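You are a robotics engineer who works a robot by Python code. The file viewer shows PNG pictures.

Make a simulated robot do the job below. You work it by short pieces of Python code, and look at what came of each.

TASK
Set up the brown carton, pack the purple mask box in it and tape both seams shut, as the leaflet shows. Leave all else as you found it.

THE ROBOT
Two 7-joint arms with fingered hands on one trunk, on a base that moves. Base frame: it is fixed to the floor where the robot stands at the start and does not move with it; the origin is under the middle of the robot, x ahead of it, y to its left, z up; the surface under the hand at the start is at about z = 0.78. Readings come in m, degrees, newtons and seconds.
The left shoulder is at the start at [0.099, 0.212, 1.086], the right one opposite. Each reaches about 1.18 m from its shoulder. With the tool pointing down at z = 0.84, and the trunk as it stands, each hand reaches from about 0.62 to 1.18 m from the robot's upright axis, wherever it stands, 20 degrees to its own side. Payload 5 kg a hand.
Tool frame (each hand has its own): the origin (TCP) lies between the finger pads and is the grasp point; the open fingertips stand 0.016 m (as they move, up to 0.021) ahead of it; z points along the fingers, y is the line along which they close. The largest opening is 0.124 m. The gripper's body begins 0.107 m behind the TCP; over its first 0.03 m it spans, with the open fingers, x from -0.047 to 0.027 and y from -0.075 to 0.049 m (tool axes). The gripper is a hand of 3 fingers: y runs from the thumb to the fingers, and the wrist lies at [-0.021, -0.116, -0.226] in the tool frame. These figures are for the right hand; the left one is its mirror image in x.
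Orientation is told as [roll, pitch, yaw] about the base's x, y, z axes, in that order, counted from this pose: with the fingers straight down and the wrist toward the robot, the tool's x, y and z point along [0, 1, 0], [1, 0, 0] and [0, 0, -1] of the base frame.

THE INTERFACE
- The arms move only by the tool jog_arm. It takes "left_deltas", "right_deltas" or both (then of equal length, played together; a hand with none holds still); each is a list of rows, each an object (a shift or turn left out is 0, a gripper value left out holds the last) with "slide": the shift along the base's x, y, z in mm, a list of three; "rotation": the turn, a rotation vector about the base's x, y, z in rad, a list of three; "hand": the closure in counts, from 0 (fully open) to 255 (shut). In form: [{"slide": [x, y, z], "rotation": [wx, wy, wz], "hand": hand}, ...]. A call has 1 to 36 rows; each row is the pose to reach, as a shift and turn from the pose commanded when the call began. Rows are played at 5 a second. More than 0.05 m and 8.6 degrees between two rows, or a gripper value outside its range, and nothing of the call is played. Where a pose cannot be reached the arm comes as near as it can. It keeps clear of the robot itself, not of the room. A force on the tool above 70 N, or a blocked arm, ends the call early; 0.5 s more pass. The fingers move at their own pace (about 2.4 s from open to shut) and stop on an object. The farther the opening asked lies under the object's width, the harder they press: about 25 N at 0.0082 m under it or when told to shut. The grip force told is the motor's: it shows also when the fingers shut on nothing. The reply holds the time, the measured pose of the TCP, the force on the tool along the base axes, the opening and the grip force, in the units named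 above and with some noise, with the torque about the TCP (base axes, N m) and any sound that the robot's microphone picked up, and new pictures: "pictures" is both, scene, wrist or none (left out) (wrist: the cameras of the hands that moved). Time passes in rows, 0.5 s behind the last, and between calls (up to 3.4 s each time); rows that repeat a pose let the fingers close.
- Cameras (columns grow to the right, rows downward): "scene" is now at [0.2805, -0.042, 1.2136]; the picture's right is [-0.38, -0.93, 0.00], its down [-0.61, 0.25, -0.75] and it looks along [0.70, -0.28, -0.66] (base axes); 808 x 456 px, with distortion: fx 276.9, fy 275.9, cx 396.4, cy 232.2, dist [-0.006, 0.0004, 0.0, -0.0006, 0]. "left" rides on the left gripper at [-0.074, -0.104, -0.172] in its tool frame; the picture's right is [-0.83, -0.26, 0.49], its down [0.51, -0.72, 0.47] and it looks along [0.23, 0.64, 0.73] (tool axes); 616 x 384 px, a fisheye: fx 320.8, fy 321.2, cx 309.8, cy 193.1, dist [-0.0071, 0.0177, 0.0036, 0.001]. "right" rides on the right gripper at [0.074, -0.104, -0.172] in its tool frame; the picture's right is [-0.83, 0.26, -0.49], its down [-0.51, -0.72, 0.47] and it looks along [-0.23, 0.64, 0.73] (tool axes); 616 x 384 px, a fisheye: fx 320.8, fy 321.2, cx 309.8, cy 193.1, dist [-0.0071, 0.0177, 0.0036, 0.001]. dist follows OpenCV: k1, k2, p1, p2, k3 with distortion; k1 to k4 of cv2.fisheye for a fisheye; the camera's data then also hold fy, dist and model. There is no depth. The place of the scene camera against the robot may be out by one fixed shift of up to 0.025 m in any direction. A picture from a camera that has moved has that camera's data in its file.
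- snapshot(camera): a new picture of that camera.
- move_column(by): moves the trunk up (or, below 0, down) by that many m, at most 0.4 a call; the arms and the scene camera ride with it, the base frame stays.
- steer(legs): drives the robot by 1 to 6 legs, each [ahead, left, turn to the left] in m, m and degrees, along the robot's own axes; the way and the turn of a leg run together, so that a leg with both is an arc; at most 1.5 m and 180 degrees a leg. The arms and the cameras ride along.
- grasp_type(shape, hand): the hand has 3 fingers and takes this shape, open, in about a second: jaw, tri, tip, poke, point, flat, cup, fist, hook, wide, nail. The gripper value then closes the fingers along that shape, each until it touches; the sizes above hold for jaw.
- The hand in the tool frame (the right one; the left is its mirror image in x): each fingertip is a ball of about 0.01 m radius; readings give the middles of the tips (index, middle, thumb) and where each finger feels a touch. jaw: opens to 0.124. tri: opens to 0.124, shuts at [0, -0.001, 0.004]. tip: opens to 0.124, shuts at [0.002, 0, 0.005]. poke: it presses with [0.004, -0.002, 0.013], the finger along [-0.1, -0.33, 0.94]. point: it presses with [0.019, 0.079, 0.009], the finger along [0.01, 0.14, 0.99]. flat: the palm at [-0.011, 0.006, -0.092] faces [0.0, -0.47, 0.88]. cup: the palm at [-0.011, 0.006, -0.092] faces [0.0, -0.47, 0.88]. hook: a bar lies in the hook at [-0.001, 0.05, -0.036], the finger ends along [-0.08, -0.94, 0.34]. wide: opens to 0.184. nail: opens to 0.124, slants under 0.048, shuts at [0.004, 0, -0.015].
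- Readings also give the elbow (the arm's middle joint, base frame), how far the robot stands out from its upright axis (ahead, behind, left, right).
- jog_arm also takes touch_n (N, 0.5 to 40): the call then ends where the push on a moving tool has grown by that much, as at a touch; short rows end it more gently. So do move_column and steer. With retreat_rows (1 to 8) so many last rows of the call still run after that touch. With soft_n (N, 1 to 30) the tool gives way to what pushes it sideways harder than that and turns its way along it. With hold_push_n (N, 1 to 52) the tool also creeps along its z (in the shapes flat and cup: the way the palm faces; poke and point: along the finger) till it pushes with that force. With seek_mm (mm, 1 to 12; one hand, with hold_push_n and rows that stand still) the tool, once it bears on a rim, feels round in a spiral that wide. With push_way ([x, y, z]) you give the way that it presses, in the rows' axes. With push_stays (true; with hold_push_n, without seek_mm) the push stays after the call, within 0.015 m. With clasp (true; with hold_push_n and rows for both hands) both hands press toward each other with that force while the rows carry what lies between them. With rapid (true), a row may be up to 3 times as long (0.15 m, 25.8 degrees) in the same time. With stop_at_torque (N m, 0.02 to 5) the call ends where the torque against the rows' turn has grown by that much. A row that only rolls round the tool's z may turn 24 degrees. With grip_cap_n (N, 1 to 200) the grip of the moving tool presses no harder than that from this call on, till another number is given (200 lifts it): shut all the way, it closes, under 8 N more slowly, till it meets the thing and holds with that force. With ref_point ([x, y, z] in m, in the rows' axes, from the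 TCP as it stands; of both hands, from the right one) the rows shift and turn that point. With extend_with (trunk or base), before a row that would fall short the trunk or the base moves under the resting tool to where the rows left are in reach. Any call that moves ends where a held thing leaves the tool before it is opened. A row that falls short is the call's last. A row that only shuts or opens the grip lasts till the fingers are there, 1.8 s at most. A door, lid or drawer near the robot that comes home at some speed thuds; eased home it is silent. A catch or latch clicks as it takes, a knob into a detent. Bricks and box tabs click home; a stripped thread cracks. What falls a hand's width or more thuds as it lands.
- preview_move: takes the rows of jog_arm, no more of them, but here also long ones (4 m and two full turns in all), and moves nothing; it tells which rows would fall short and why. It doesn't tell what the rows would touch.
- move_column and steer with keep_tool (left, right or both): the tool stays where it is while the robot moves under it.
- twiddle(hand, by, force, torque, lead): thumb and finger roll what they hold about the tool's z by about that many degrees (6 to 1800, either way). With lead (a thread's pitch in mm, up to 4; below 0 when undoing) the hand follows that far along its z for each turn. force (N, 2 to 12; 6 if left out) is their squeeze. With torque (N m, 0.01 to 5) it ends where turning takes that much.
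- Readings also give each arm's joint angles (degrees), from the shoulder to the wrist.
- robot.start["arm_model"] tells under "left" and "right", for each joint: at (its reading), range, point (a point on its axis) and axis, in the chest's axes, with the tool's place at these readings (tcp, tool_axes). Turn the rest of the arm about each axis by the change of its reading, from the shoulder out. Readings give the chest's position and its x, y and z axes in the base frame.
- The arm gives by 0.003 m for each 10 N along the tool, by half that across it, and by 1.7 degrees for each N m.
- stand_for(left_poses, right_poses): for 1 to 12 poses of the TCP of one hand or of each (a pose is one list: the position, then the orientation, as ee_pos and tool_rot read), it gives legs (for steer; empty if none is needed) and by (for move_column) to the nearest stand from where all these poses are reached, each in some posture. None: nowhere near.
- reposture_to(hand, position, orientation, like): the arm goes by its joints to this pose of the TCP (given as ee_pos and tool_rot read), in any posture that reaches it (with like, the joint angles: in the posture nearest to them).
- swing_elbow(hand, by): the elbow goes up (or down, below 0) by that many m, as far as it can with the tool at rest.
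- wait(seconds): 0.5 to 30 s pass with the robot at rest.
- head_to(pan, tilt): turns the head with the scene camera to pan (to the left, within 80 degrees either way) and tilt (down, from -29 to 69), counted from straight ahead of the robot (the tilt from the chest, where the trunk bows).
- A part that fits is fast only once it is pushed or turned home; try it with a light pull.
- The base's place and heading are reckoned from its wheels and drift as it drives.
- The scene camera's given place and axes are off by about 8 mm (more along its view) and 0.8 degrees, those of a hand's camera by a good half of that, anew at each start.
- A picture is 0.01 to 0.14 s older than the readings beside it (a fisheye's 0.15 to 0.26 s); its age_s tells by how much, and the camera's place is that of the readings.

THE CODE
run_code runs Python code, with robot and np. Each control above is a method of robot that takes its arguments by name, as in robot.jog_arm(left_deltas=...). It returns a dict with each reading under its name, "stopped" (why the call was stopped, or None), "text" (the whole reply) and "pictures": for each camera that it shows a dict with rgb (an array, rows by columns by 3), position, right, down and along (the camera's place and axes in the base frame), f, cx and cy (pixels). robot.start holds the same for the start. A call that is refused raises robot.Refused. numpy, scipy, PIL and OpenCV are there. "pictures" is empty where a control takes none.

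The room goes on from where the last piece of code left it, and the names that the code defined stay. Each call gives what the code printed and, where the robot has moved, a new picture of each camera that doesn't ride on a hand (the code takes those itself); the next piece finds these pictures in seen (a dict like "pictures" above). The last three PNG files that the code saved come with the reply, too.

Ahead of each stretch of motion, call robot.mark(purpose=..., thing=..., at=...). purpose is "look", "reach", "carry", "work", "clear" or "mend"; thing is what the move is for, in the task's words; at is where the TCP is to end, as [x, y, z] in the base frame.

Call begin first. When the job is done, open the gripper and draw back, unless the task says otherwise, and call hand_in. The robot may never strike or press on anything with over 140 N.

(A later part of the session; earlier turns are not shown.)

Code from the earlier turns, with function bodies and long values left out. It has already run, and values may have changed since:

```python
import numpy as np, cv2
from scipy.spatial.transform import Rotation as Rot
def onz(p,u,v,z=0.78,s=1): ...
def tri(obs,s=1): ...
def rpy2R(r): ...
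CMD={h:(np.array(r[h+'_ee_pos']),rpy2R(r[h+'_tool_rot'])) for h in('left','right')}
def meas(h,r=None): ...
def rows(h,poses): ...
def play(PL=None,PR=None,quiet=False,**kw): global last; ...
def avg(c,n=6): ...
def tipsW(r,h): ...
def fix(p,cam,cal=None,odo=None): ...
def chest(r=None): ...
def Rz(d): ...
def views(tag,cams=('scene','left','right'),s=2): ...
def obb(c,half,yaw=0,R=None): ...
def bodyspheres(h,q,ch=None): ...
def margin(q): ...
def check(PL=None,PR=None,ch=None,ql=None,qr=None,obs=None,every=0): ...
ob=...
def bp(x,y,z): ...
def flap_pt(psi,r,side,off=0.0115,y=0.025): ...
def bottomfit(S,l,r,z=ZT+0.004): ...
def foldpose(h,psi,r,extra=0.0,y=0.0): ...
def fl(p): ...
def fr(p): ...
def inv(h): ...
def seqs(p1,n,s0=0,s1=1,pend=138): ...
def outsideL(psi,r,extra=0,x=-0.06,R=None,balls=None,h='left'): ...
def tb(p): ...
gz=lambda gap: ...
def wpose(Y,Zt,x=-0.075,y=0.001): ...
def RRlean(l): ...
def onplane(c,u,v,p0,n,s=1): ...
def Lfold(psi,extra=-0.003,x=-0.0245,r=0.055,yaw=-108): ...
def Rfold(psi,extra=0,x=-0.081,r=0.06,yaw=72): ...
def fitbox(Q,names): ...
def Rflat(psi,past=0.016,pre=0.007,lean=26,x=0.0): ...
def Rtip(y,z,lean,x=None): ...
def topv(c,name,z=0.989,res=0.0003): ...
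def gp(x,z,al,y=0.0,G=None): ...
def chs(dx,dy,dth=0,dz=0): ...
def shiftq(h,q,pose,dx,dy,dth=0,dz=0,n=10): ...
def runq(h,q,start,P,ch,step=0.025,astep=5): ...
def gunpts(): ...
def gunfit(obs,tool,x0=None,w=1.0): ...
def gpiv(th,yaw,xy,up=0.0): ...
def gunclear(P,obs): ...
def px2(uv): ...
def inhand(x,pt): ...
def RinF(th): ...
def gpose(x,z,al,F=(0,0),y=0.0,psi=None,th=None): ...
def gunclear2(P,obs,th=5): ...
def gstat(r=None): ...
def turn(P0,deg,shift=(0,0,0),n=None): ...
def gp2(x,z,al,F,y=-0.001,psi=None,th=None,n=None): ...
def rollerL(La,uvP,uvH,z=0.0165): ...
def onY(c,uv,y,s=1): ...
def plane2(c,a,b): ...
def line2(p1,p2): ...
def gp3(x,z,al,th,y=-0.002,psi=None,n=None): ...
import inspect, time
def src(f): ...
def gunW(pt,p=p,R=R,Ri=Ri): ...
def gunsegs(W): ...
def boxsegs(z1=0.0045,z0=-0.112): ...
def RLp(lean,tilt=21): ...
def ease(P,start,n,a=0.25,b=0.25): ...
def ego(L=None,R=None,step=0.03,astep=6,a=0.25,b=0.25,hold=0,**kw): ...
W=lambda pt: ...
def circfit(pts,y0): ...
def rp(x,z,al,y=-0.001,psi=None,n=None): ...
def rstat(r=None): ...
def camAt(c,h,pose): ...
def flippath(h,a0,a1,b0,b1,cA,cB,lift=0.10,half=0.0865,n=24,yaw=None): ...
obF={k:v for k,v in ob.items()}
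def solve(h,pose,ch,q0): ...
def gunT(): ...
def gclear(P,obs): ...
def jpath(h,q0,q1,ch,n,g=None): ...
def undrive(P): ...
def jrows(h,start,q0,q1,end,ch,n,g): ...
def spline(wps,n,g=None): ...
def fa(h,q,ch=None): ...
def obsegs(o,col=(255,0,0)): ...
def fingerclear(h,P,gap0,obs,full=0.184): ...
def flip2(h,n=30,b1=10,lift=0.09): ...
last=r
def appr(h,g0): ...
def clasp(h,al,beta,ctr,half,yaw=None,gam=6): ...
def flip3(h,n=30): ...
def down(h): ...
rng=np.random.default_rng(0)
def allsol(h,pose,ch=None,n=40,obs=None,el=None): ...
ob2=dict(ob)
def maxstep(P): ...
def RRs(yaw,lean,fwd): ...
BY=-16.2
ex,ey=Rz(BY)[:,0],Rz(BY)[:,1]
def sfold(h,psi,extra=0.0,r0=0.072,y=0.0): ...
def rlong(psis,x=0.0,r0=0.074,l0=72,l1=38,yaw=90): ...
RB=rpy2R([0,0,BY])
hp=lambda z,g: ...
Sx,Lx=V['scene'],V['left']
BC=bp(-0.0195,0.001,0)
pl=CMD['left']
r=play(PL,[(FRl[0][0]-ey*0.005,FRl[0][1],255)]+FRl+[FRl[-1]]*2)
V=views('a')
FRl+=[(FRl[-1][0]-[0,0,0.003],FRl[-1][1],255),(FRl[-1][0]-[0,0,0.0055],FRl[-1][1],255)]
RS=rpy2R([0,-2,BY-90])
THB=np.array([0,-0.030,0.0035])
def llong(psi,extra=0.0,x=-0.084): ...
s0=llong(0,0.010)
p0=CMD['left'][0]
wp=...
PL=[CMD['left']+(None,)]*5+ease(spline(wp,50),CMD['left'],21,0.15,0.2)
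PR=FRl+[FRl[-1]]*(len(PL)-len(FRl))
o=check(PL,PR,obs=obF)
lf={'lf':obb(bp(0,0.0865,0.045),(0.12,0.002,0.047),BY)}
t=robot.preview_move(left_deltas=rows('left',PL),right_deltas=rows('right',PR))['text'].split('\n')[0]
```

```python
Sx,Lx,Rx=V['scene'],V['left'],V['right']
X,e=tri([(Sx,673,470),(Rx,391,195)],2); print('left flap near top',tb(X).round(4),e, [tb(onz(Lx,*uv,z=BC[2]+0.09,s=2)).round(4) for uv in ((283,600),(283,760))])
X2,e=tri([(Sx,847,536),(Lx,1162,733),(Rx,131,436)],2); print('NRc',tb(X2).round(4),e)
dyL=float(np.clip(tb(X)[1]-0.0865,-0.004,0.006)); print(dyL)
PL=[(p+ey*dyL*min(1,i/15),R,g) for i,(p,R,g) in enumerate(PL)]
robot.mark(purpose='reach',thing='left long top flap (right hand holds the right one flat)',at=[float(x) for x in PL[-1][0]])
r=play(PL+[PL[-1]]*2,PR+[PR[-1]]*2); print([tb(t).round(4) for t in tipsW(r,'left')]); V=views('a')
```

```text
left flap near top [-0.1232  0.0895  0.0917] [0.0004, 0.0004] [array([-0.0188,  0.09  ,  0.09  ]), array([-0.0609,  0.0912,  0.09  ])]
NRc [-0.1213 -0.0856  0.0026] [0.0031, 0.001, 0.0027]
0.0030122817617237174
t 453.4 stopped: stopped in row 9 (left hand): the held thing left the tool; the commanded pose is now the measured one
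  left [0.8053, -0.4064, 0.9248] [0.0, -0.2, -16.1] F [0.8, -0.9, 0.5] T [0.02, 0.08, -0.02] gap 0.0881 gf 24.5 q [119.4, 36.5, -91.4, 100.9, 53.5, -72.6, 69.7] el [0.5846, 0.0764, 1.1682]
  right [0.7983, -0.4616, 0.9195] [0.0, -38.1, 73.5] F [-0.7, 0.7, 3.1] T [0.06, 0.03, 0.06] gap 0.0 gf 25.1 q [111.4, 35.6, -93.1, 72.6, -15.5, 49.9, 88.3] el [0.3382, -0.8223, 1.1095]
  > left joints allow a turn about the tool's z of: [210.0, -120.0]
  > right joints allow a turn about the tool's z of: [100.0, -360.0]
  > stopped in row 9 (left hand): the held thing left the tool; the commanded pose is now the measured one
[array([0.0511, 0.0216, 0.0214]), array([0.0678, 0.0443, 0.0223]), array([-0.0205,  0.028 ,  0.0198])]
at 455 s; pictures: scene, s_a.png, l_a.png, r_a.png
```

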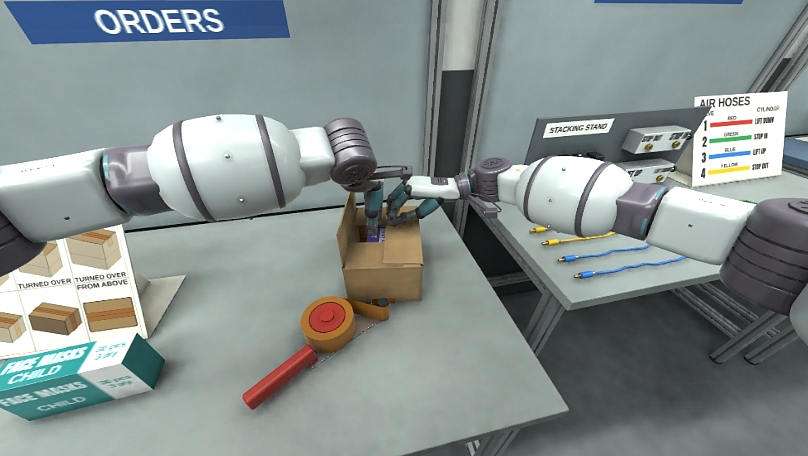

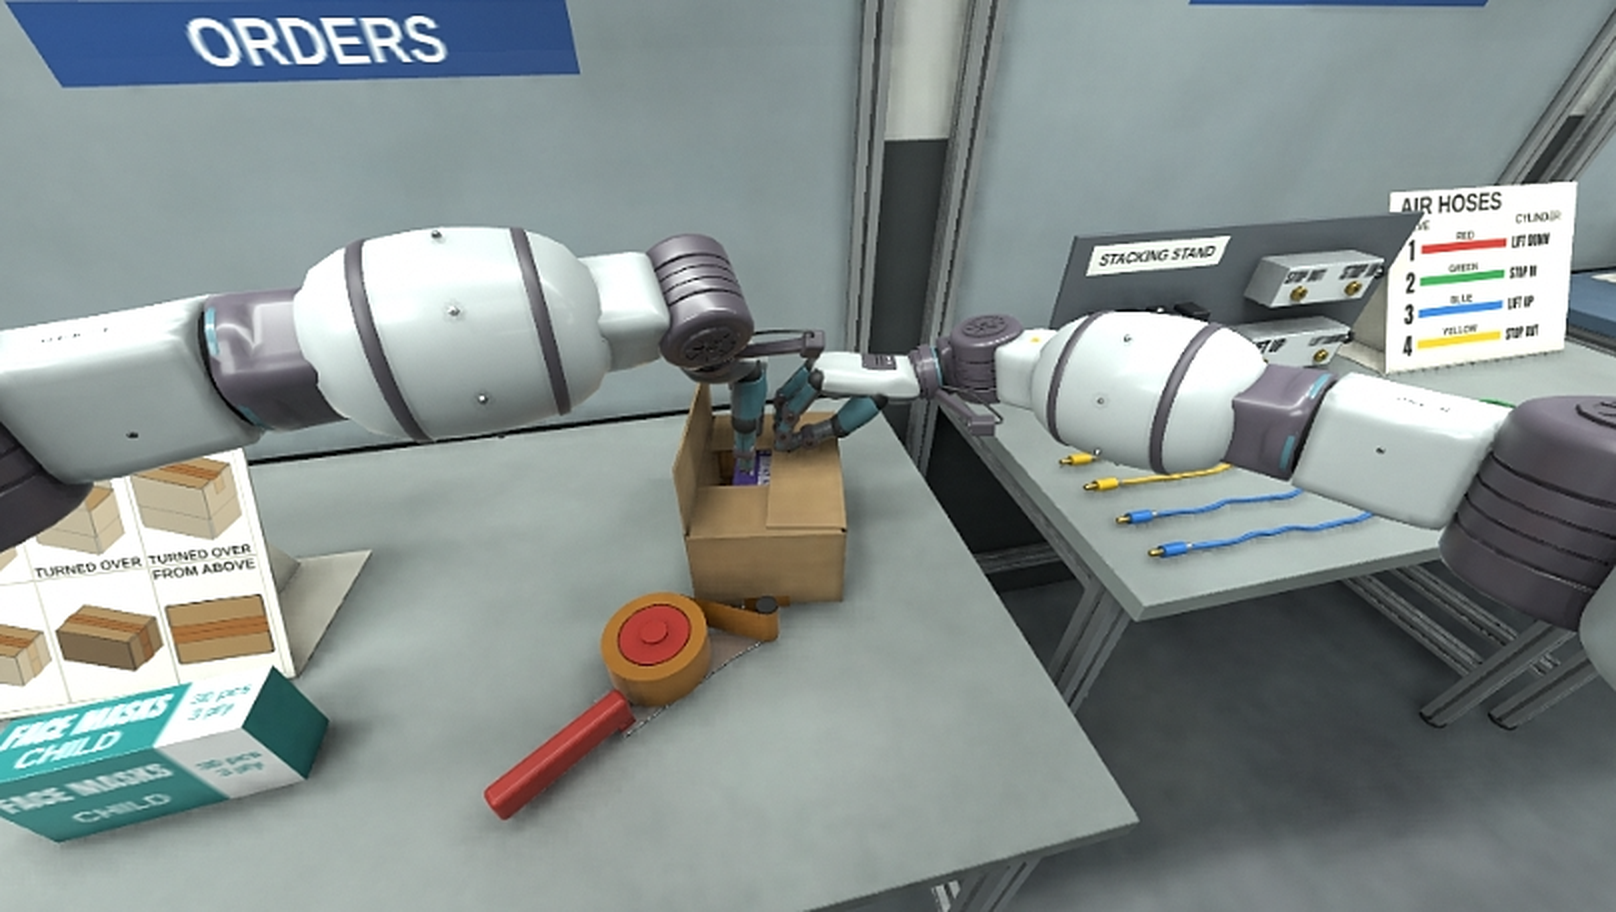

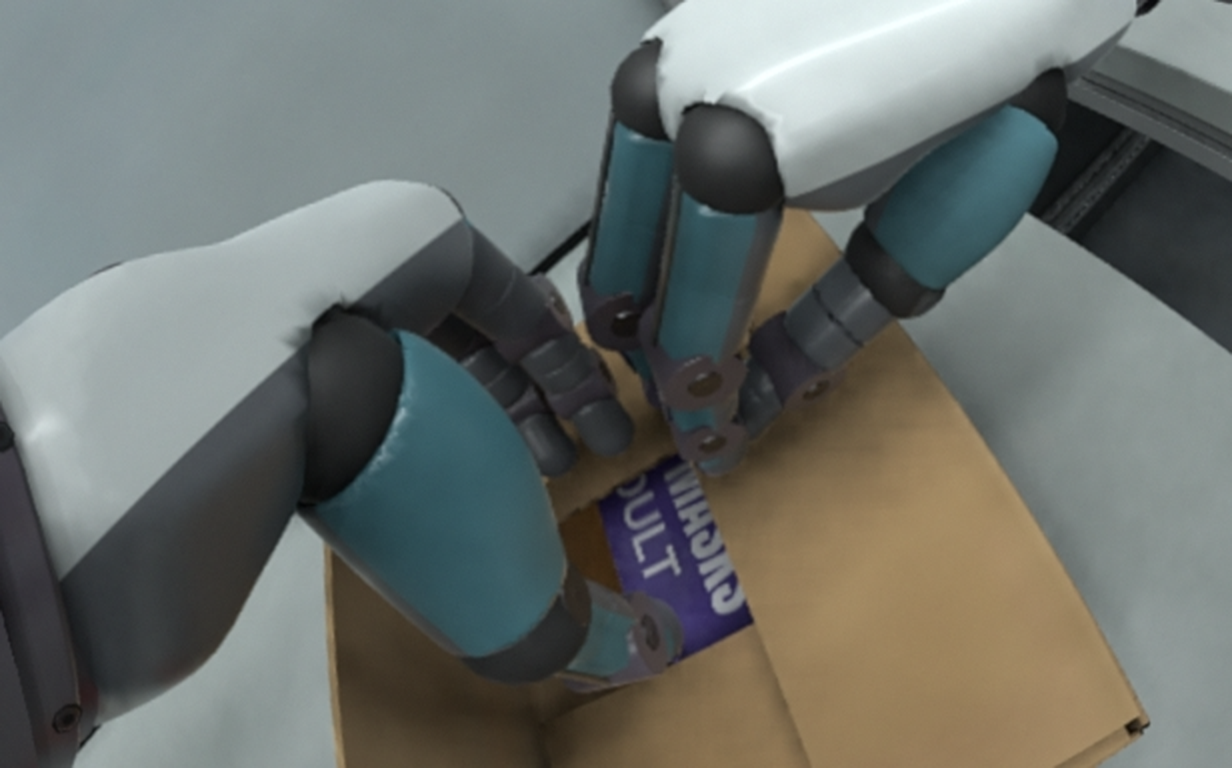

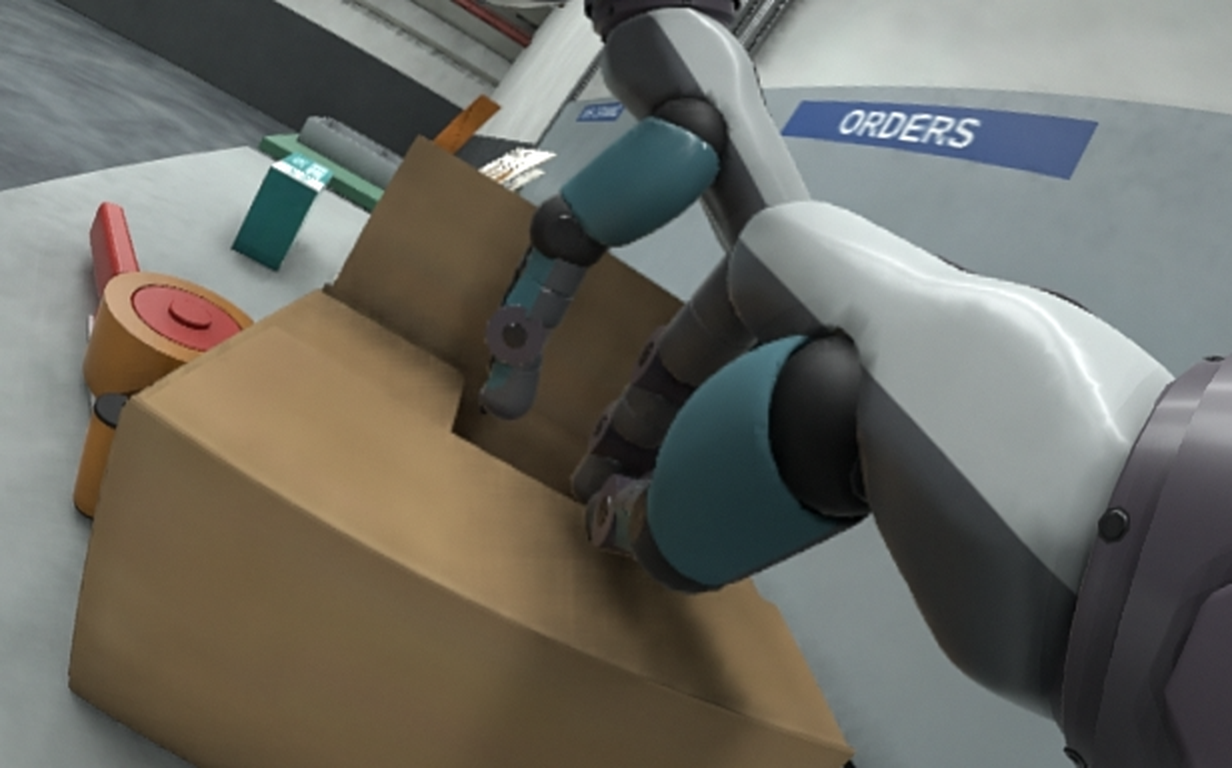

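```python
s0=llong(0,0.010+dyL)
wp=[CMD['left']+(200,),(bp(0.005,0.030,0.075),rpy2R([0,0,BY-4]),200),(bp(-0.035,0.052,0.128),rpy2R([0,0,BY-48]),200),(s0[0]+[0,0,0.048],RS,200),(s0[0]+[0,0,0.02],RS,200),s0]
PL=ease(spline(wp,50),CMD['left'],21,0.15,0.2); PR=[(CMD['right'][0]*0.5+FRl[-1][0]*0.5,FRl[-1][1],255)]+[FRl[-1]]*20
print(maxstep(PL),fingerclear('left',PL,0.07,{'lf':obb(bp(0,0.089,0.045),(0.12,0.002,0.047),BY)}))
r=play(PL+[PL[-1]]*2,PR+[PR[-1]]*2); print([tb(t).round(4) for t in tipsW(r,'left')]); V=views('a')
```

```text
(np.float64(8.2), np.float64(0.025)) (np.float64(0.004834451393126108), 'lf', 19)
t 460.2 stopped: None
  left [0.725, -0.3322, 0.9715] [-0.1, -1.8, -106.3] F [-0.2, -0.1, -0.1] T [-0.01, -0.02, 0.01] gap 0.0395 gf 0.0 q [112.5, 46.6, -76.7, 95.4, 112.0, -69.5, -46.4] el [0.549, 0.1549, 1.1398]
  right [0.7939, -0.4645, 0.9162] [-0.4, -38.5, 73.9] F [1.7, 2.4, 10.4] T [0.11, -0.02, -0.01] gap 0.0 gf 24.9 q [110.7, 36.0, -92.8, 72.7, -15.4, 50.0, 87.5] el [0.3329, -0.822, 1.109]
  > left_mean force: [-0.08, 0.08, -0.23]
  > right_mean force: [2.68, 2.01, 10.54]
  > left joints allow a turn about the tool's z of: [140.0, -200.0]
  > right joints allow a turn about the tool's z of: [100.0, -360.0]
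[array([-0.0926,  0.0485,  0.07  ]), array([-0.0691,  0.0494,  0.0702]), array([-0.0846,  0.1084,  0.0698])]
at 460 s; pictures: scene, s_a.png, l_a.png, r_a.png
```

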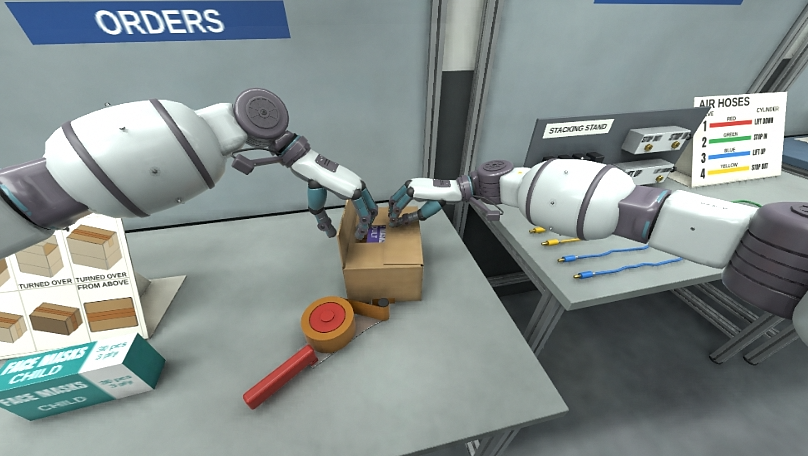

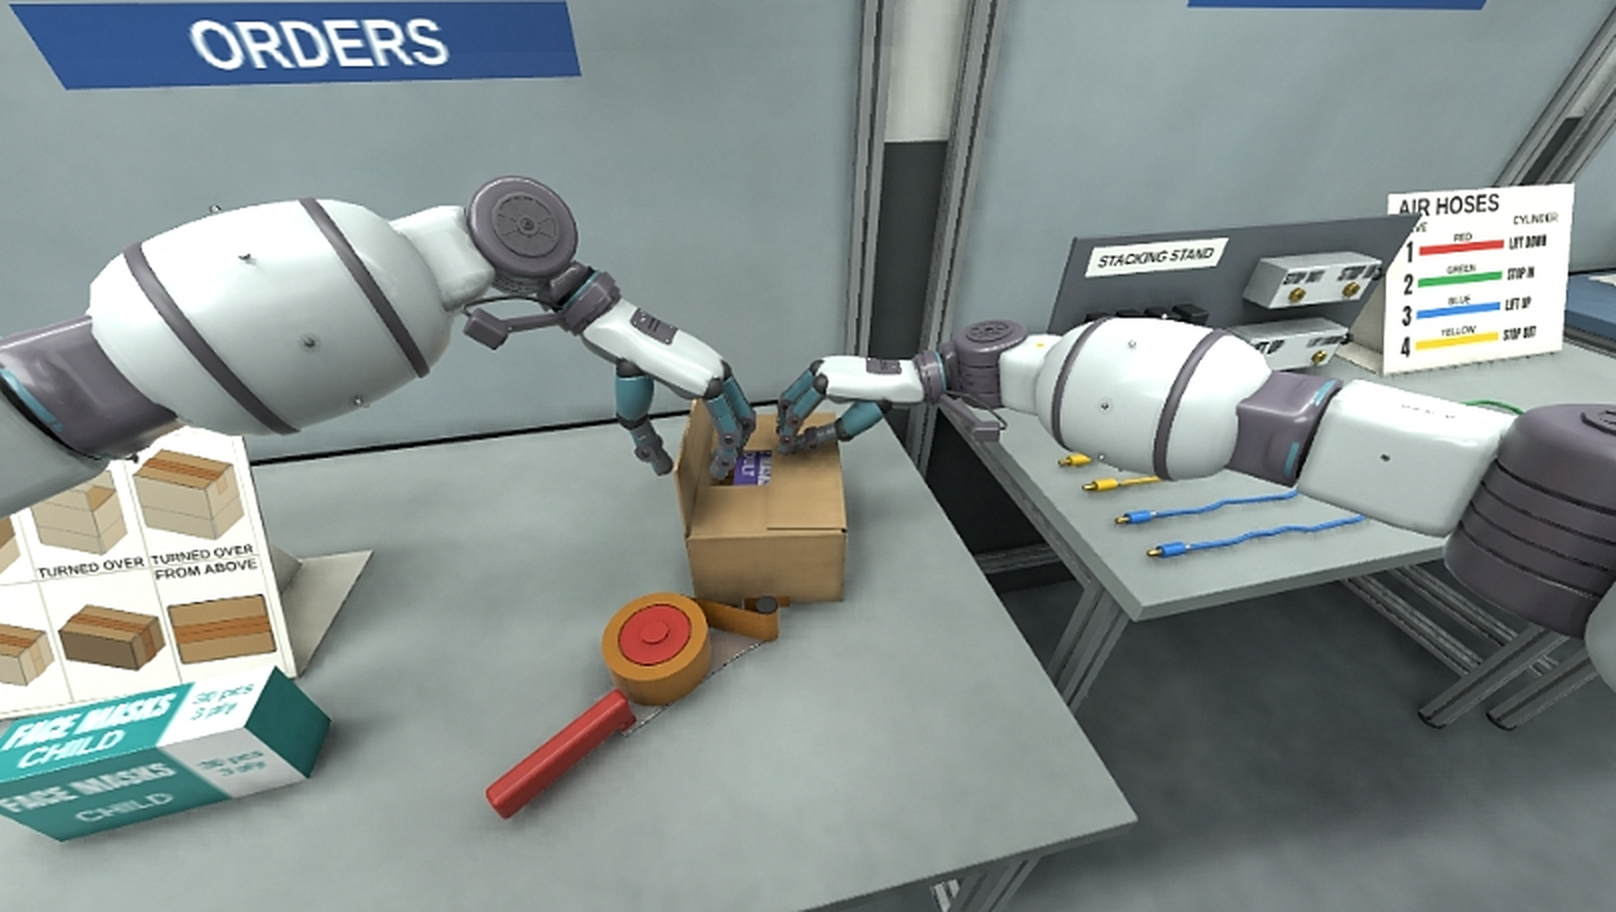

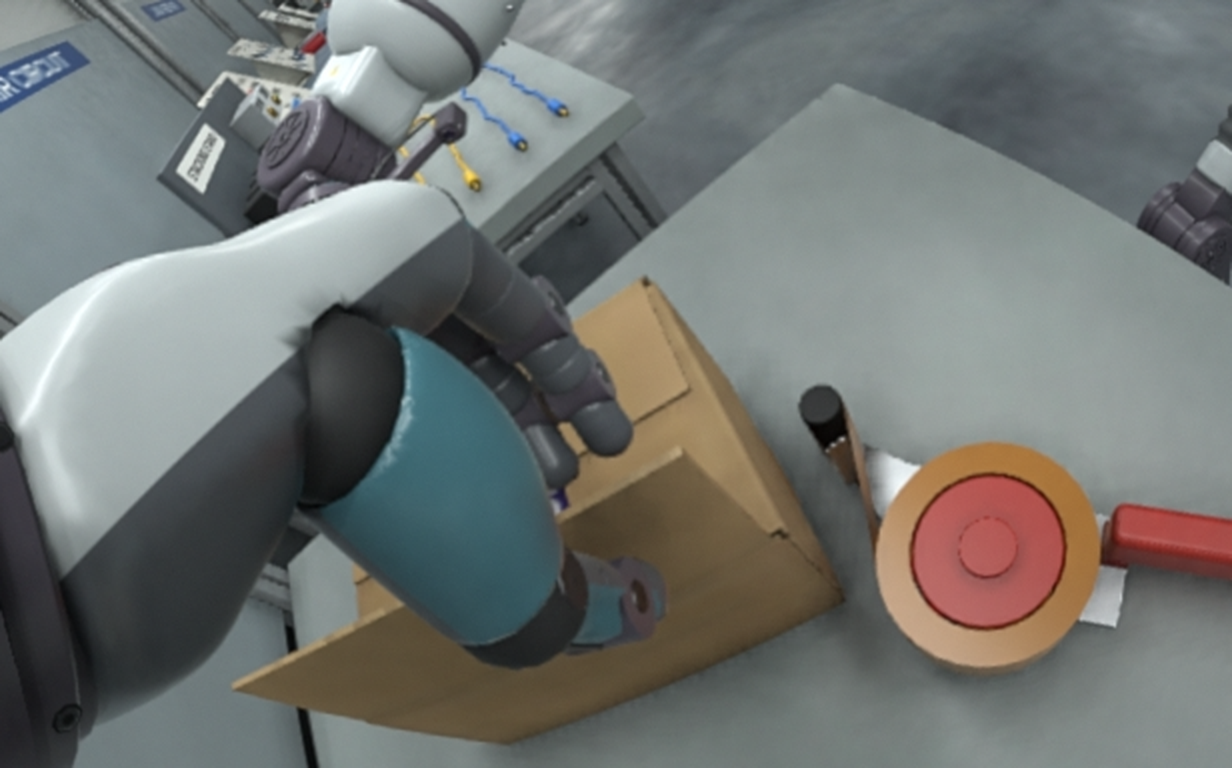

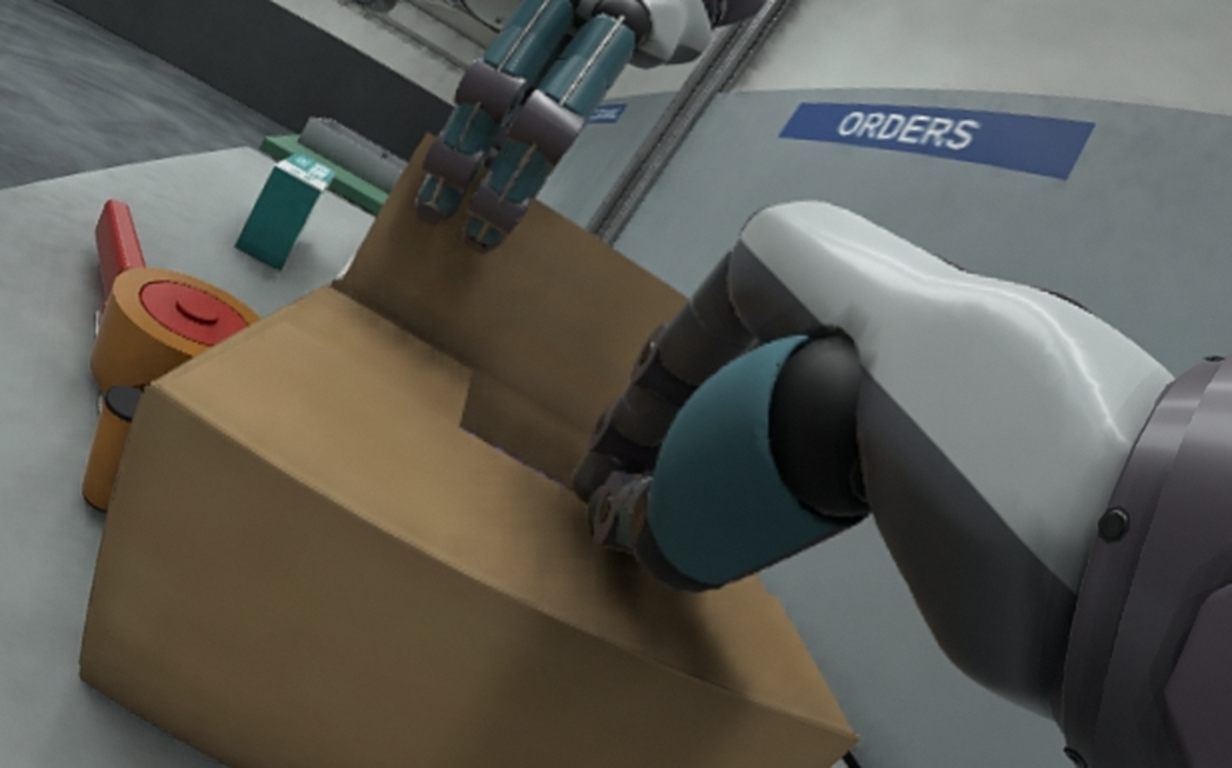

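```python
pr=CMD['right']; RH_=(pr[0]-[0,0,0.004],pr[1],255)
FL=[llong(0,0.007+dyL),llong(0,0.003+dyL)]+[llong(a,dyL*max(0,1-a/45)) for a in (2,9,18,29,41,53,64,74,82,87,90)]
FL=[(p+ey*0.0015,R,g) for p,R,g in FL]; FL+=[(FL[-1][0]-[0,0,0.002],RS,200)]
robot.mark(purpose='work',thing='fold the left long top flap',at=[float(x) for x in FL[-1][0]])
r=play(FL+[FL[-1]]*3,[RH_]*(len(FL)+3)); print([tb(t).round(4) for t in tipsW(r,'left')]); V=views('a')
```

```text
t 464.0 stopped: None
  left [0.7029, -0.4035, 0.9213] [0.2, -1.2, -106.2] F [0.8, 2.3, 10.5] T [0.35, -0.08, -0.05] gap 0.0393 gf 0.0 q [110.2, 40.3, -79.7, 95.1, 106.5, -64.0, -42.1] el [0.5679, 0.1045, 1.1163]
  right [0.793, -0.4668, 0.9169] [-0.6, -38.5, 73.7] F [1.5, -0.8, 13.9] T [0.1, -0.05, -0.05] gap 0.0 gf 24.6 q [110.4, 36.0, -92.7, 72.4, -15.4, 50.2, 87.3] el [0.3353, -0.8237, 1.1087]
  > left_mean force: [1.02, 2.85, 10.05]
  > left_touch: [-, -, [-0.0047, -0.0348, 0.0161]]
  > right_mean force: [1.61, -1.22, 13.97]
  > left joints allow a turn about the tool's z of: [140.0, -190.0]
  > right joints allow a turn about the tool's z of: [100.0, -360.0]
[array([-0.0939, -0.0261,  0.0194]), array([-0.0704, -0.0251,  0.0198]), array([-0.086 ,  0.0338,  0.0199])]
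at 464 s; pictures: scene, s_a.png, l_a.png, r_a.png
```

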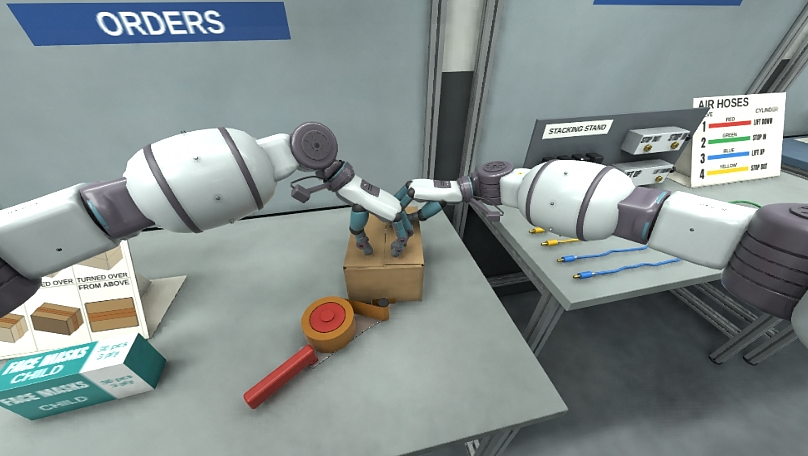

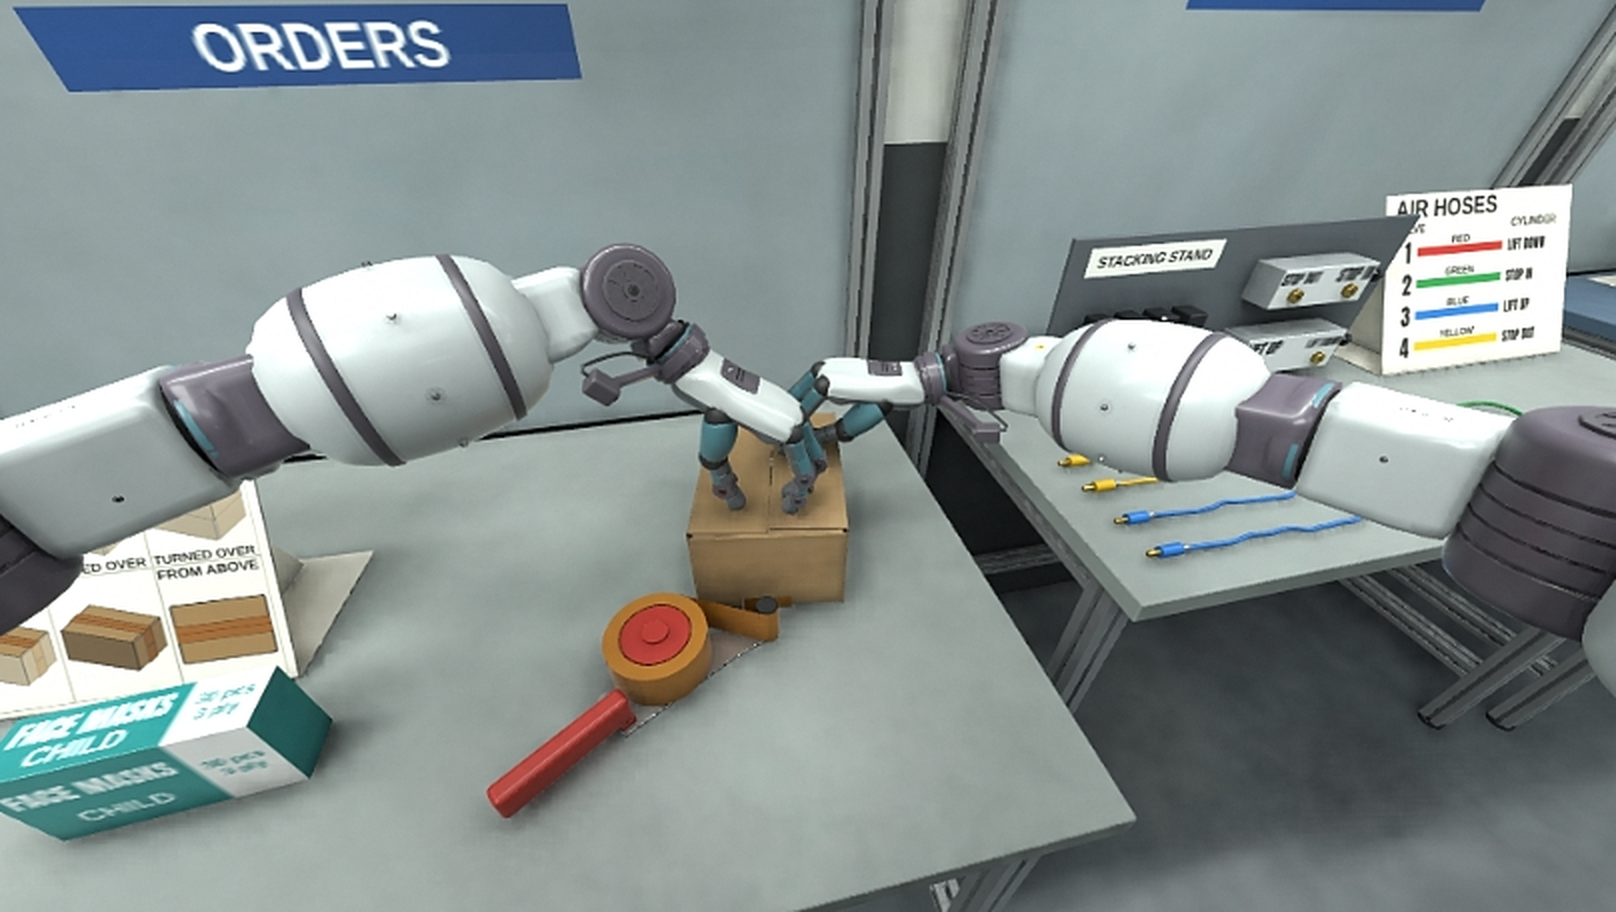

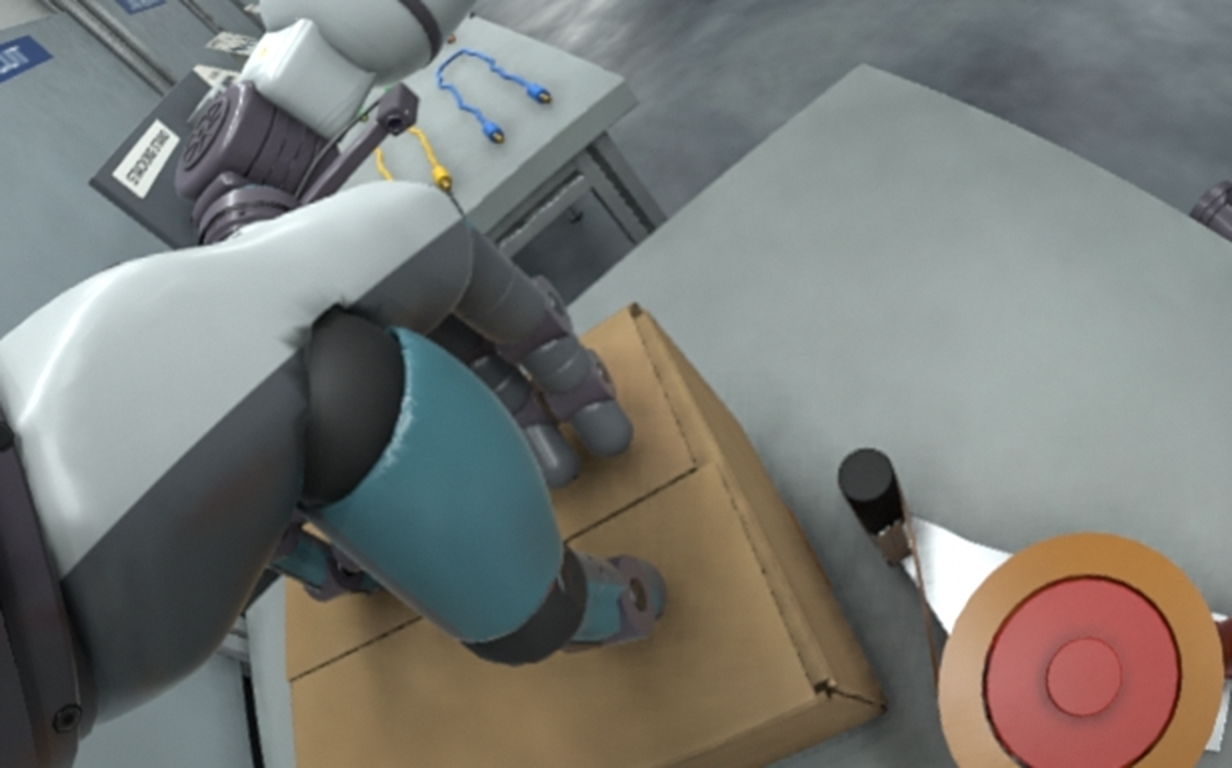

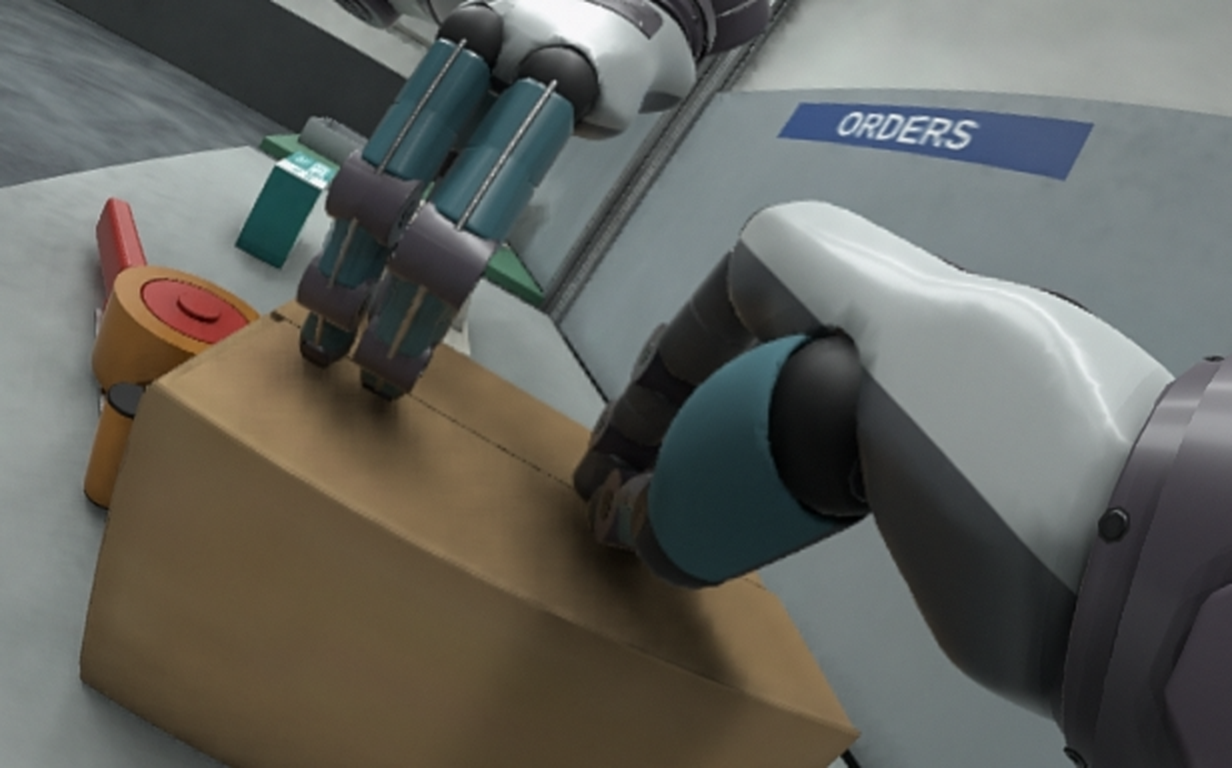

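```python
Sx=fix(avg('scene'),'scene'); Lx=fix(avg('left'),'left'); Rx=fix(avg('right'),'right')
for n,obs_ in dict(NR=[(Sx,847,530),(Lx,636,305),(Rx,156,386)],NL=[(Sx,687,533),(Lx,824,688),(Rx,277,316)],seamN=[(Sx,768,529),(Lx,698,468)]).items():
    X,e=tri(obs_,2); print(n,tb(X).round(4),e)
zt=BC[2]+0.0045
print('L',[tb(onz(Lx,*uv,z=zt,s=2)).round(4) for uv in ((636,305),(824,688),(698,468),(290,680))],'R',[tb(onz(Rx,*uv,z=zt,s=2)).round(4) for uv in ((156,386),(859,735),(410,394),(757,586))])
hub,e=tri([(Sx,654,631),(Lx,1084,677),(Rx,197,308)],2); rol,e2=tri([(Sx,766,604),(Lx,867,476)],2); print(hub.round(4),e,rol.round(4),e2,onz(Lx,1084,677,z=0.8407,s=2).round(4),onz(Sx,654,631,z=0.8407,s=2).round(4))
def handsph(h,p,R,gap):
    m=np.array([1 if h=='right' else -1,1,1]); y=gap/2+0.008
    pts=[((0.009,y,0.005),0.011),((-0.016,y,0.005),0.011),((0,-y,0.004),0.011),((0.009,0.034+y*0.62,-0.036),0.014),((-0.016,0.034+y*0.62,-0.036),0.014),((0,-0.018-y*0.6,-0.05),0.015),((0,-0.04-y*0.15,-0.09),0.02),((0.009,0.04,-0.088),0.016),((-0.018,0.04,-0.088),0.016),
         ((-0.015,-0.075,-0.175),0.04),((-0.005,-0.025,-0.135),0.035),((-0.003,0.02,-0.105),0.03),((0.074,-0.104,-0.178),0.023),((0.04,-0.1,-0.19),0.02),((-0.021,-0.116,-0.226),0.056)]
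    return np.array([p+R@(np.array(t)*m) for t,_ in pts]),np.array([r_ for _,r_ in pts])
def handclear(P,gap0,lp,lgap=0.04,extra=None):
    A,ra=handsph('left',lp[0],lp[1],lgap); gap=gap0; out=[]
    S=bodyspheres('left',np.array(last['left_joint angles'])); A=np.r_[A,[S[k][0] for k in('f08','f15','f18','f21','f26')]]; ra=np.r_[ra,[S[k][1] for k in('f08','f15','f18','f21','f26')]]
    for i,(p,R,g) in enumerate([x[:3] for x in P]):
        if g is not None: gap+=np.clip(0.184*(1-g/255)-gap,-0.015,0.015) if extra is None else 0
        B,rb=handsph('right',p,R,gap)
        if extra is not None: B=np.r_[B,p+extra@R.T]; rb=np.r_[rb,np.zeros(len(extra))]
        D=np.linalg.norm(A[:,None]-B[None],axis=2)-ra[:,None]-rb[None]; j=np.unravel_index(D.argmin(),D.shape); out.append((round(D.min(),3),i,int(j[0]),int(j[1])))
    return min(out)
qR0=np.array(last['right_joint angles']); ch0=chest(); RGH=rpy2R([0,0,-0.5]); preG=(np.array([0.620,-0.261,0.868]),RGH,70)
p0,R0_=CMD['right']; upR=(p0+[0,0,0.04]-ey*0.025,R0_,255)
for y1,p1,ro in ((45,-25,0),(55,-25,0),(55,-15,0),(45,-15,0),(35,-25,0),(45,-35,0),(55,-35,0),(35,-15,0)):
    wp=[CMD['right']+(255,),upR,(np.array([0.68,-0.555,0.975]),rpy2R([0,-36,66]),255),(np.array([0.575,-0.42,0.95]),rpy2R([ro,p1,y1]),70),(np.array([0.585,-0.285,0.905]),rpy2R([0,-6,10]),70),preG]
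    P=spline(wp,30); qs,e=runq('right',qR0,meas('right'),P,ch0)
    print(y1,p1,ro,round(e,3),qs[-1].round(0),min(margin(q) for q in qs),handclear(P,0,meas('left')),fingerclear('right',P[3:],0,{'c':obb(bp(0,0,-0.056),(0.123,0.088,0.061),BY)}))
```

```text
NR [-0.1185 -0.0881  0.0059] [0.001, 0.0012, 0.0011]
NL [-0.1281  0.0788 -0.0091] [0.0167, 0.0056, 0.0206]
seamN [-0.1162 -0.0019  0.0065] [0.0014, 0.0014]
L [array([-0.1171, -0.0907,  0.0045]), array([-0.1248,  0.0808,  0.0045]), array([-0.1148, -0.0045,  0.0045]), array([ 0.1173, -0.0031,  0.0045])] R [array([-0.1201, -0.0871,  0.0045]), array([ 0.125 , -0.0867,  0.0045]), array([-0.0624,  0.0061,  0.0045]), array([0.1102, 0.0046, 0.0045])]
[ 0.6226 -0.2651  0.8369] [0.0023, 0.0022, 0.002] [ 0.6258 -0.3848  0.8369] [0.0011, 0.0011] [ 0.6245 -0.2671  0.8407] [ 0.6207 -0.2632  0.8407]
45 -25 0 0.0 [ 161.   -7. -141.  118.   54.  -38.  130.] (2, 3) (np.float64(0.021), 13, 3, 1) (np.float64(0.020711017552858393), 'c', 25)
55 -25 0 0.0 [ 164.  -11. -144.  118.   52.  -33.  136.] (2, 3) (np.float64(0.022), 11, 3, 1) (np.float64(0.020214044248953695), 'c', 25)
55 -15 0 0.109 [ 166.  -14. -145.  118.   51.  -31.  139.] (0, 3) (np.float64(0.02), 12, 7, 4) (np.float64(0.020315643251666914), 'c', 25)
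45 -15 0 0.121 [ 162.   -8. -141.  118.   54.  -37.  131.] (2, 3) (np.float64(0.015), 13, 3, 1) (np.float64(0.02094696076114057), 'c', 25)
35 -25 0 0.0 [ 160.   -6. -140.  118.   55.  -39.  128.] (2, 3) (np.float64(0.021), 14, 3, 1) (np.float64(0.021499364645186213), 'c', 25)
45 -35 0 0.0 [ 151.    4. -131.  118.   55.  -51.  117.] (6, 4) (np.float64(0.025), 12, 3, 1) (np.float64(0.020436534092192284), 'c', 25)
55 -35 0 0.0 [ 156.   -1. -136.  118.   55.  -45.  123.] (7, 4) (np.float64(0.025), 11, 3, 1) (np.float64(0.020082970469422767), 'c', 25)
35 -15 0 0.098 [ 160.   -6. -140.  118.   55.  -40.  128.] (1, 3) (np.float64(0.012), 16, 7, 4) (np.float64(0.02217287757443458), 'c', 25)
at 464 s; pictures: none, as the robot has not moved
```

```python
cbox={'c':obb(bp(0,0,-0.056),(0.123,0.088,0.061),BY)}; gunO={k:ob[k] for k in('roll','handle')}
res=[]; t0_=time.time()
for it in range(70):
    a=rng.uniform([35,-55,-10, 5,-50,-5, 0.55,0.93],[62,-35,25, 35,-20,30, 0.60,0.98])
    wp=[CMD['right']+(255,),upR,(np.array([0.675,-0.57,0.975]),rpy2R([a[2],a[1],a[0]]),255),(np.array([a[6],-0.44,a[7]]),rpy2R([a[5],a[4],a[3]]),70),(np.array([0.59,-0.29,0.905]),rpy2R([a[5]*0.25,a[4]*0.25,a[3]*0.2]),70),preG]
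    P=spline(wp,22); qs,e=runq('right',qR0,meas('right'),P,ch0,step=0.04,astep=8)
    rot=sum(np.degrees(Rot.from_matrix(b[1]@a_[1].T).magnitude()) for a_,b in zip(P,P[1:]))
    if e<0.002 and qs[-1][5]<0: res.append((min(margin(q)[0] for q in qs),handclear(P,0,meas('left'))[0],round(rot),a.round(2).tolist(),qs[-1].round(0).tolist()))
    if time.time()-t0_>50: break
for x in sorted(res,key=lambda x:-min(x[0],14)-300*min(x[1],0.04)+x[2]*0.1)[:8]: print(x)
```

```text
(9, np.float64(0.04), 119, [40.31, -47.42, 1.77, 33.23, -31.85, 25.44, 0.55, 0.93], [151.0, 3.0, -131.0, 118.0, 55.0, -51.0, 117.0])
(7, np.float64(0.042), 104, [59.64, -38.18, -6.69, 25.54, -35.25, 23.77, 0.56, 0.94], [137.0, 13.0, -118.0, 118.0, 52.0, -65.0, 105.0])
(7, np.float64(0.043), 115, [47.06, -54.83, -7.89, 25.46, -29.23, 15.13, 0.56, 0.96], [122.0, 18.0, -103.0, 118.0, 47.0, -78.0, 93.0])
(8, np.float64(0.034), 115, [50.44, -46.88, -6.72, 10.77, -20.5, 28.66, 0.55, 0.93], [133.0, 15.0, -113.0, 118.0, 51.0, -69.0, 101.0])
(4, np.float64(0.044), 93, [39.46, -38.97, 12.27, 33.43, -39.06, 9.98, 0.56, 0.97], [137.0, 13.0, -117.0, 118.0, 52.0, -66.0, 104.0])
(7, np.float64(0.033), 102, [46.24, -47.74, 22.88, 24.41, -32.3, 28.14, 0.57, 0.96], [148.0, 6.0, -128.0, 118.0, 55.0, -54.0, 114.0])
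(7, np.float64(0.03), 100, [57.23, -35.55, -5.61, 30.79, -28.38, 21.26, 0.57, 0.93], [160.0, -6.0, -140.0, 118.0, 54.0, -39.0, 129.0])
(4, np.float64(0.048), 104, [49.89, -42.63, 18.39, 22.45, -43.96, 28.95, 0.56, 0.97], [104.0, 19.0, -85.0, 118.0, 39.0, -91.0, 80.0])
at 464 s; pictures: none, as the robot has not moved
```

```python
res=[]; t0_=time.time()
def pickpath(a,n=22):
    wp=[CMD['right']+(255,),upR,(np.array([a[6],-0.585,0.975]),rpy2R([a[2],a[1],a[0]]),255),(np.array([0.585,-0.46,a[7]]),rpy2R([a[5],a[4],a[3]]),70),(np.array([0.592,-0.30,0.90]),rpy2R([a[5]*0.25,a[4]*0.25,a[3]*0.2]),70),preG]
    return spline(wp,n)
for it in range(120):
    a=rng.uniform([10,-50,-10, -15,-25,-5, 0.68,0.92],[50,-25,25, 15,0,25, 0.74,0.96])
    P=pickpath(a); qs,e=runq('right',qR0,meas('right'),P,ch0,step=0.04,astep=8)
    rot=sum(np.degrees(Rot.from_matrix(b[1]@a_[1].T).magnitude()) for a_,b in zip(P,P[1:]))
    if e<0.002 and qs[-1][5]<0: res.append((min(margin(q)[0] for q in qs),handclear(P,0,meas('left'))[0],round(rot),a.round(2).tolist(),qs[-1].round(0).tolist()))
    if time.time()-t0_>50: break
res=sorted(res,key=lambda x:-min(x[0],14)-300*min(x[1],0.04)+x[2]*0.1)
for x in res[:8]: print(x)
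```

```text
(7, np.float64(0.022), 101, [29.1, -41.41, -4.83, 11.79, -18.58, -4.99, 0.7, 0.93], [131.0, 15.0, -112.0, 118.0, 51.0, -71.0, 100.0])
(11, np.float64(0.01), 107, [21.34, -45.5, 19.85, 5.36, -11.57, 19.86, 0.69, 0.95], [141.0, 11.0, -121.0, 118.0, 53.0, -62.0, 108.0])
(14, np.float64(-0.001), 105, [28.16, -42.64, 2.84, -1.52, -0.27, -2.58, 0.7, 0.96], [139.0, 12.0, -119.0, 118.0, 53.0, -64.0, 106.0])
(7, np.float64(0.021), 103, [35.54, -37.37, -9.43, 13.98, -24.66, 10.82, 0.71, 0.93], [146.0, 7.0, -126.0, 118.0, 55.0, -56.0, 112.0])
(8, np.float64(0.015), 95, [36.91, -40.19, -3.06, 13.34, -15.74, -1.25, 0.71, 0.93], [145.0, 8.0, -126.0, 118.0, 54.0, -57.0, 112.0])
(7, np.float64(0.022), 107, [17.93, -41.22, -4.2, 2.22, -15.58, -3.82, 0.69, 0.94], [122.0, 18.0, -103.0, 118.0, 47.0, -78.0, 93.0])
(6, np.float64(0.021), 96, [19.0, -35.11, 19.38, 7.3, -21.92, 10.02, 0.71, 0.94], [149.0, 5.0, -129.0, 118.0, 55.0, -53.0, 115.0])
(10, np.float64(0.012), 109, [26.0, -46.37, 11.41, 12.74, -18.96, 23.42, 0.71, 0.95], [141.0, 11.0, -121.0, 118.0, 53.0, -62.0, 108.0])
at 464 s; pictures: none, as the robot has not moved
```

```python
preG=(np.array([0.620,-0.2625,0.868]),RGH,70)
a=[47.06,-54.83,-7.89,25.46,-29.23,15.13,0.565,0.955]
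wp=[CMD['right']+(255,),upR,(np.array([0.675,-0.57,0.975]),rpy2R([a[2],a[1],a[0]]),255),(np.array([a[6],-0.44,a[7]]),rpy2R([a[5],a[4],a[3]]),70),(np.array([0.59,-0.29,0.905]),rpy2R([a[5]*0.25,a[4]*0.25,a[3]*0.2]),70),preG]
PR=[CMD['right']+(255,)]*3+ease(spline(wp,50),CMD['right'],25,0.15,0.2)
pl=CMD['left']; RS2=rpy2R([0,1.0,BY-90]); HL=(pl[0]-[0,0,0.0055],RS2,None)
PL=[(pl[0]-[0,0,0.002],rpy2R([0,-0.8,BY-90]),None),(pl[0]-[0,0,0.004],rpy2R([0,0.3,BY-90]),None)]+[HL]*(len(PR)-2)
o=check(None,PR,obs=obF); print(maxstep(PR),handclear(PR,0,meas('left')),fingerclear('right',PR[7:],0,cbox),fingerclear('right',PR,0,gunO))
t=robot.preview_move(right_deltas=rows('right',PR))['text'].split('\n')[0]; print(t)
if 'every row' in t and maxstep(PR)[0]<8.5:
    robot.mark(purpose='reach',thing='tape gun (left hand holds the top flaps shut)',at=[0.622,-0.263,0.82])
    r=play(PL+[HL]*2,PR+[PR[-1]]*2); print(r['right_fingertips']); V=views('a')
```

```text
right n 28 err 0.0000@7 clear 0.105 palm2-roll@27 margin (7, 4) @ 19 qend [ 120.   19. -101.  118.   46.  -79.   92.] elbow [ 0.43 -0.71  1.17]
mutual 0.052 cam palm2
(np.float64(7.7), np.float64(0.035)) (np.float64(0.038), 16, 3, 1) (np.float64(0.014275715893520582), 'c', 17) (np.float64(0.018010785341501412), 'roll', 27)
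every row is in reach
t 471.3 stopped: None
  left [0.7039, -0.4032, 0.9205] [-0.3, 0.4, -106.3] F [0.4, 2.3, 21.6] T [-0.25, 0.25, -0.03] gap 0.0399 gf 0.0 q [110.9, 39.5, -80.2, 94.7, 105.9, -65.3, -41.1] el [0.5677, 0.1002, 1.1184]
  right [0.6174, -0.2628, 0.866] [-0.1, -0.1, -0.3] F [-1.0, -0.6, 0.9] T [0.01, 0.02, -0.01] gap 0.1351 gf 0.1 q [113.5, 19.7, -94.7, 118.3, 43.2, -84.3, 87.0] el [0.421, -0.7189, 1.1203]
  > left_mean force: [0.98, 2.62, 20.73]
  > left_touch: [[-0.0132, 0.0293, 0.0156], [0.0096, 0.0271, 0.0159], [-0.0047, -0.0361, 0.016]]
  > right_mean force: [0.15, -0.07, -0.06]
  > left joints allow a turn about the tool's z of: [140.0, -60.0]
  > right joints allow a turn about the tool's z of: [60.0, -100.0]
[[0.0078, 0.0755, 0.0011], [-0.0145, 0.0759, 0.0018], [-0.0005, -0.0771, -0.0011]]
at 471 s; pictures: scene, s_a.png, l_a.png, r_a.png
```

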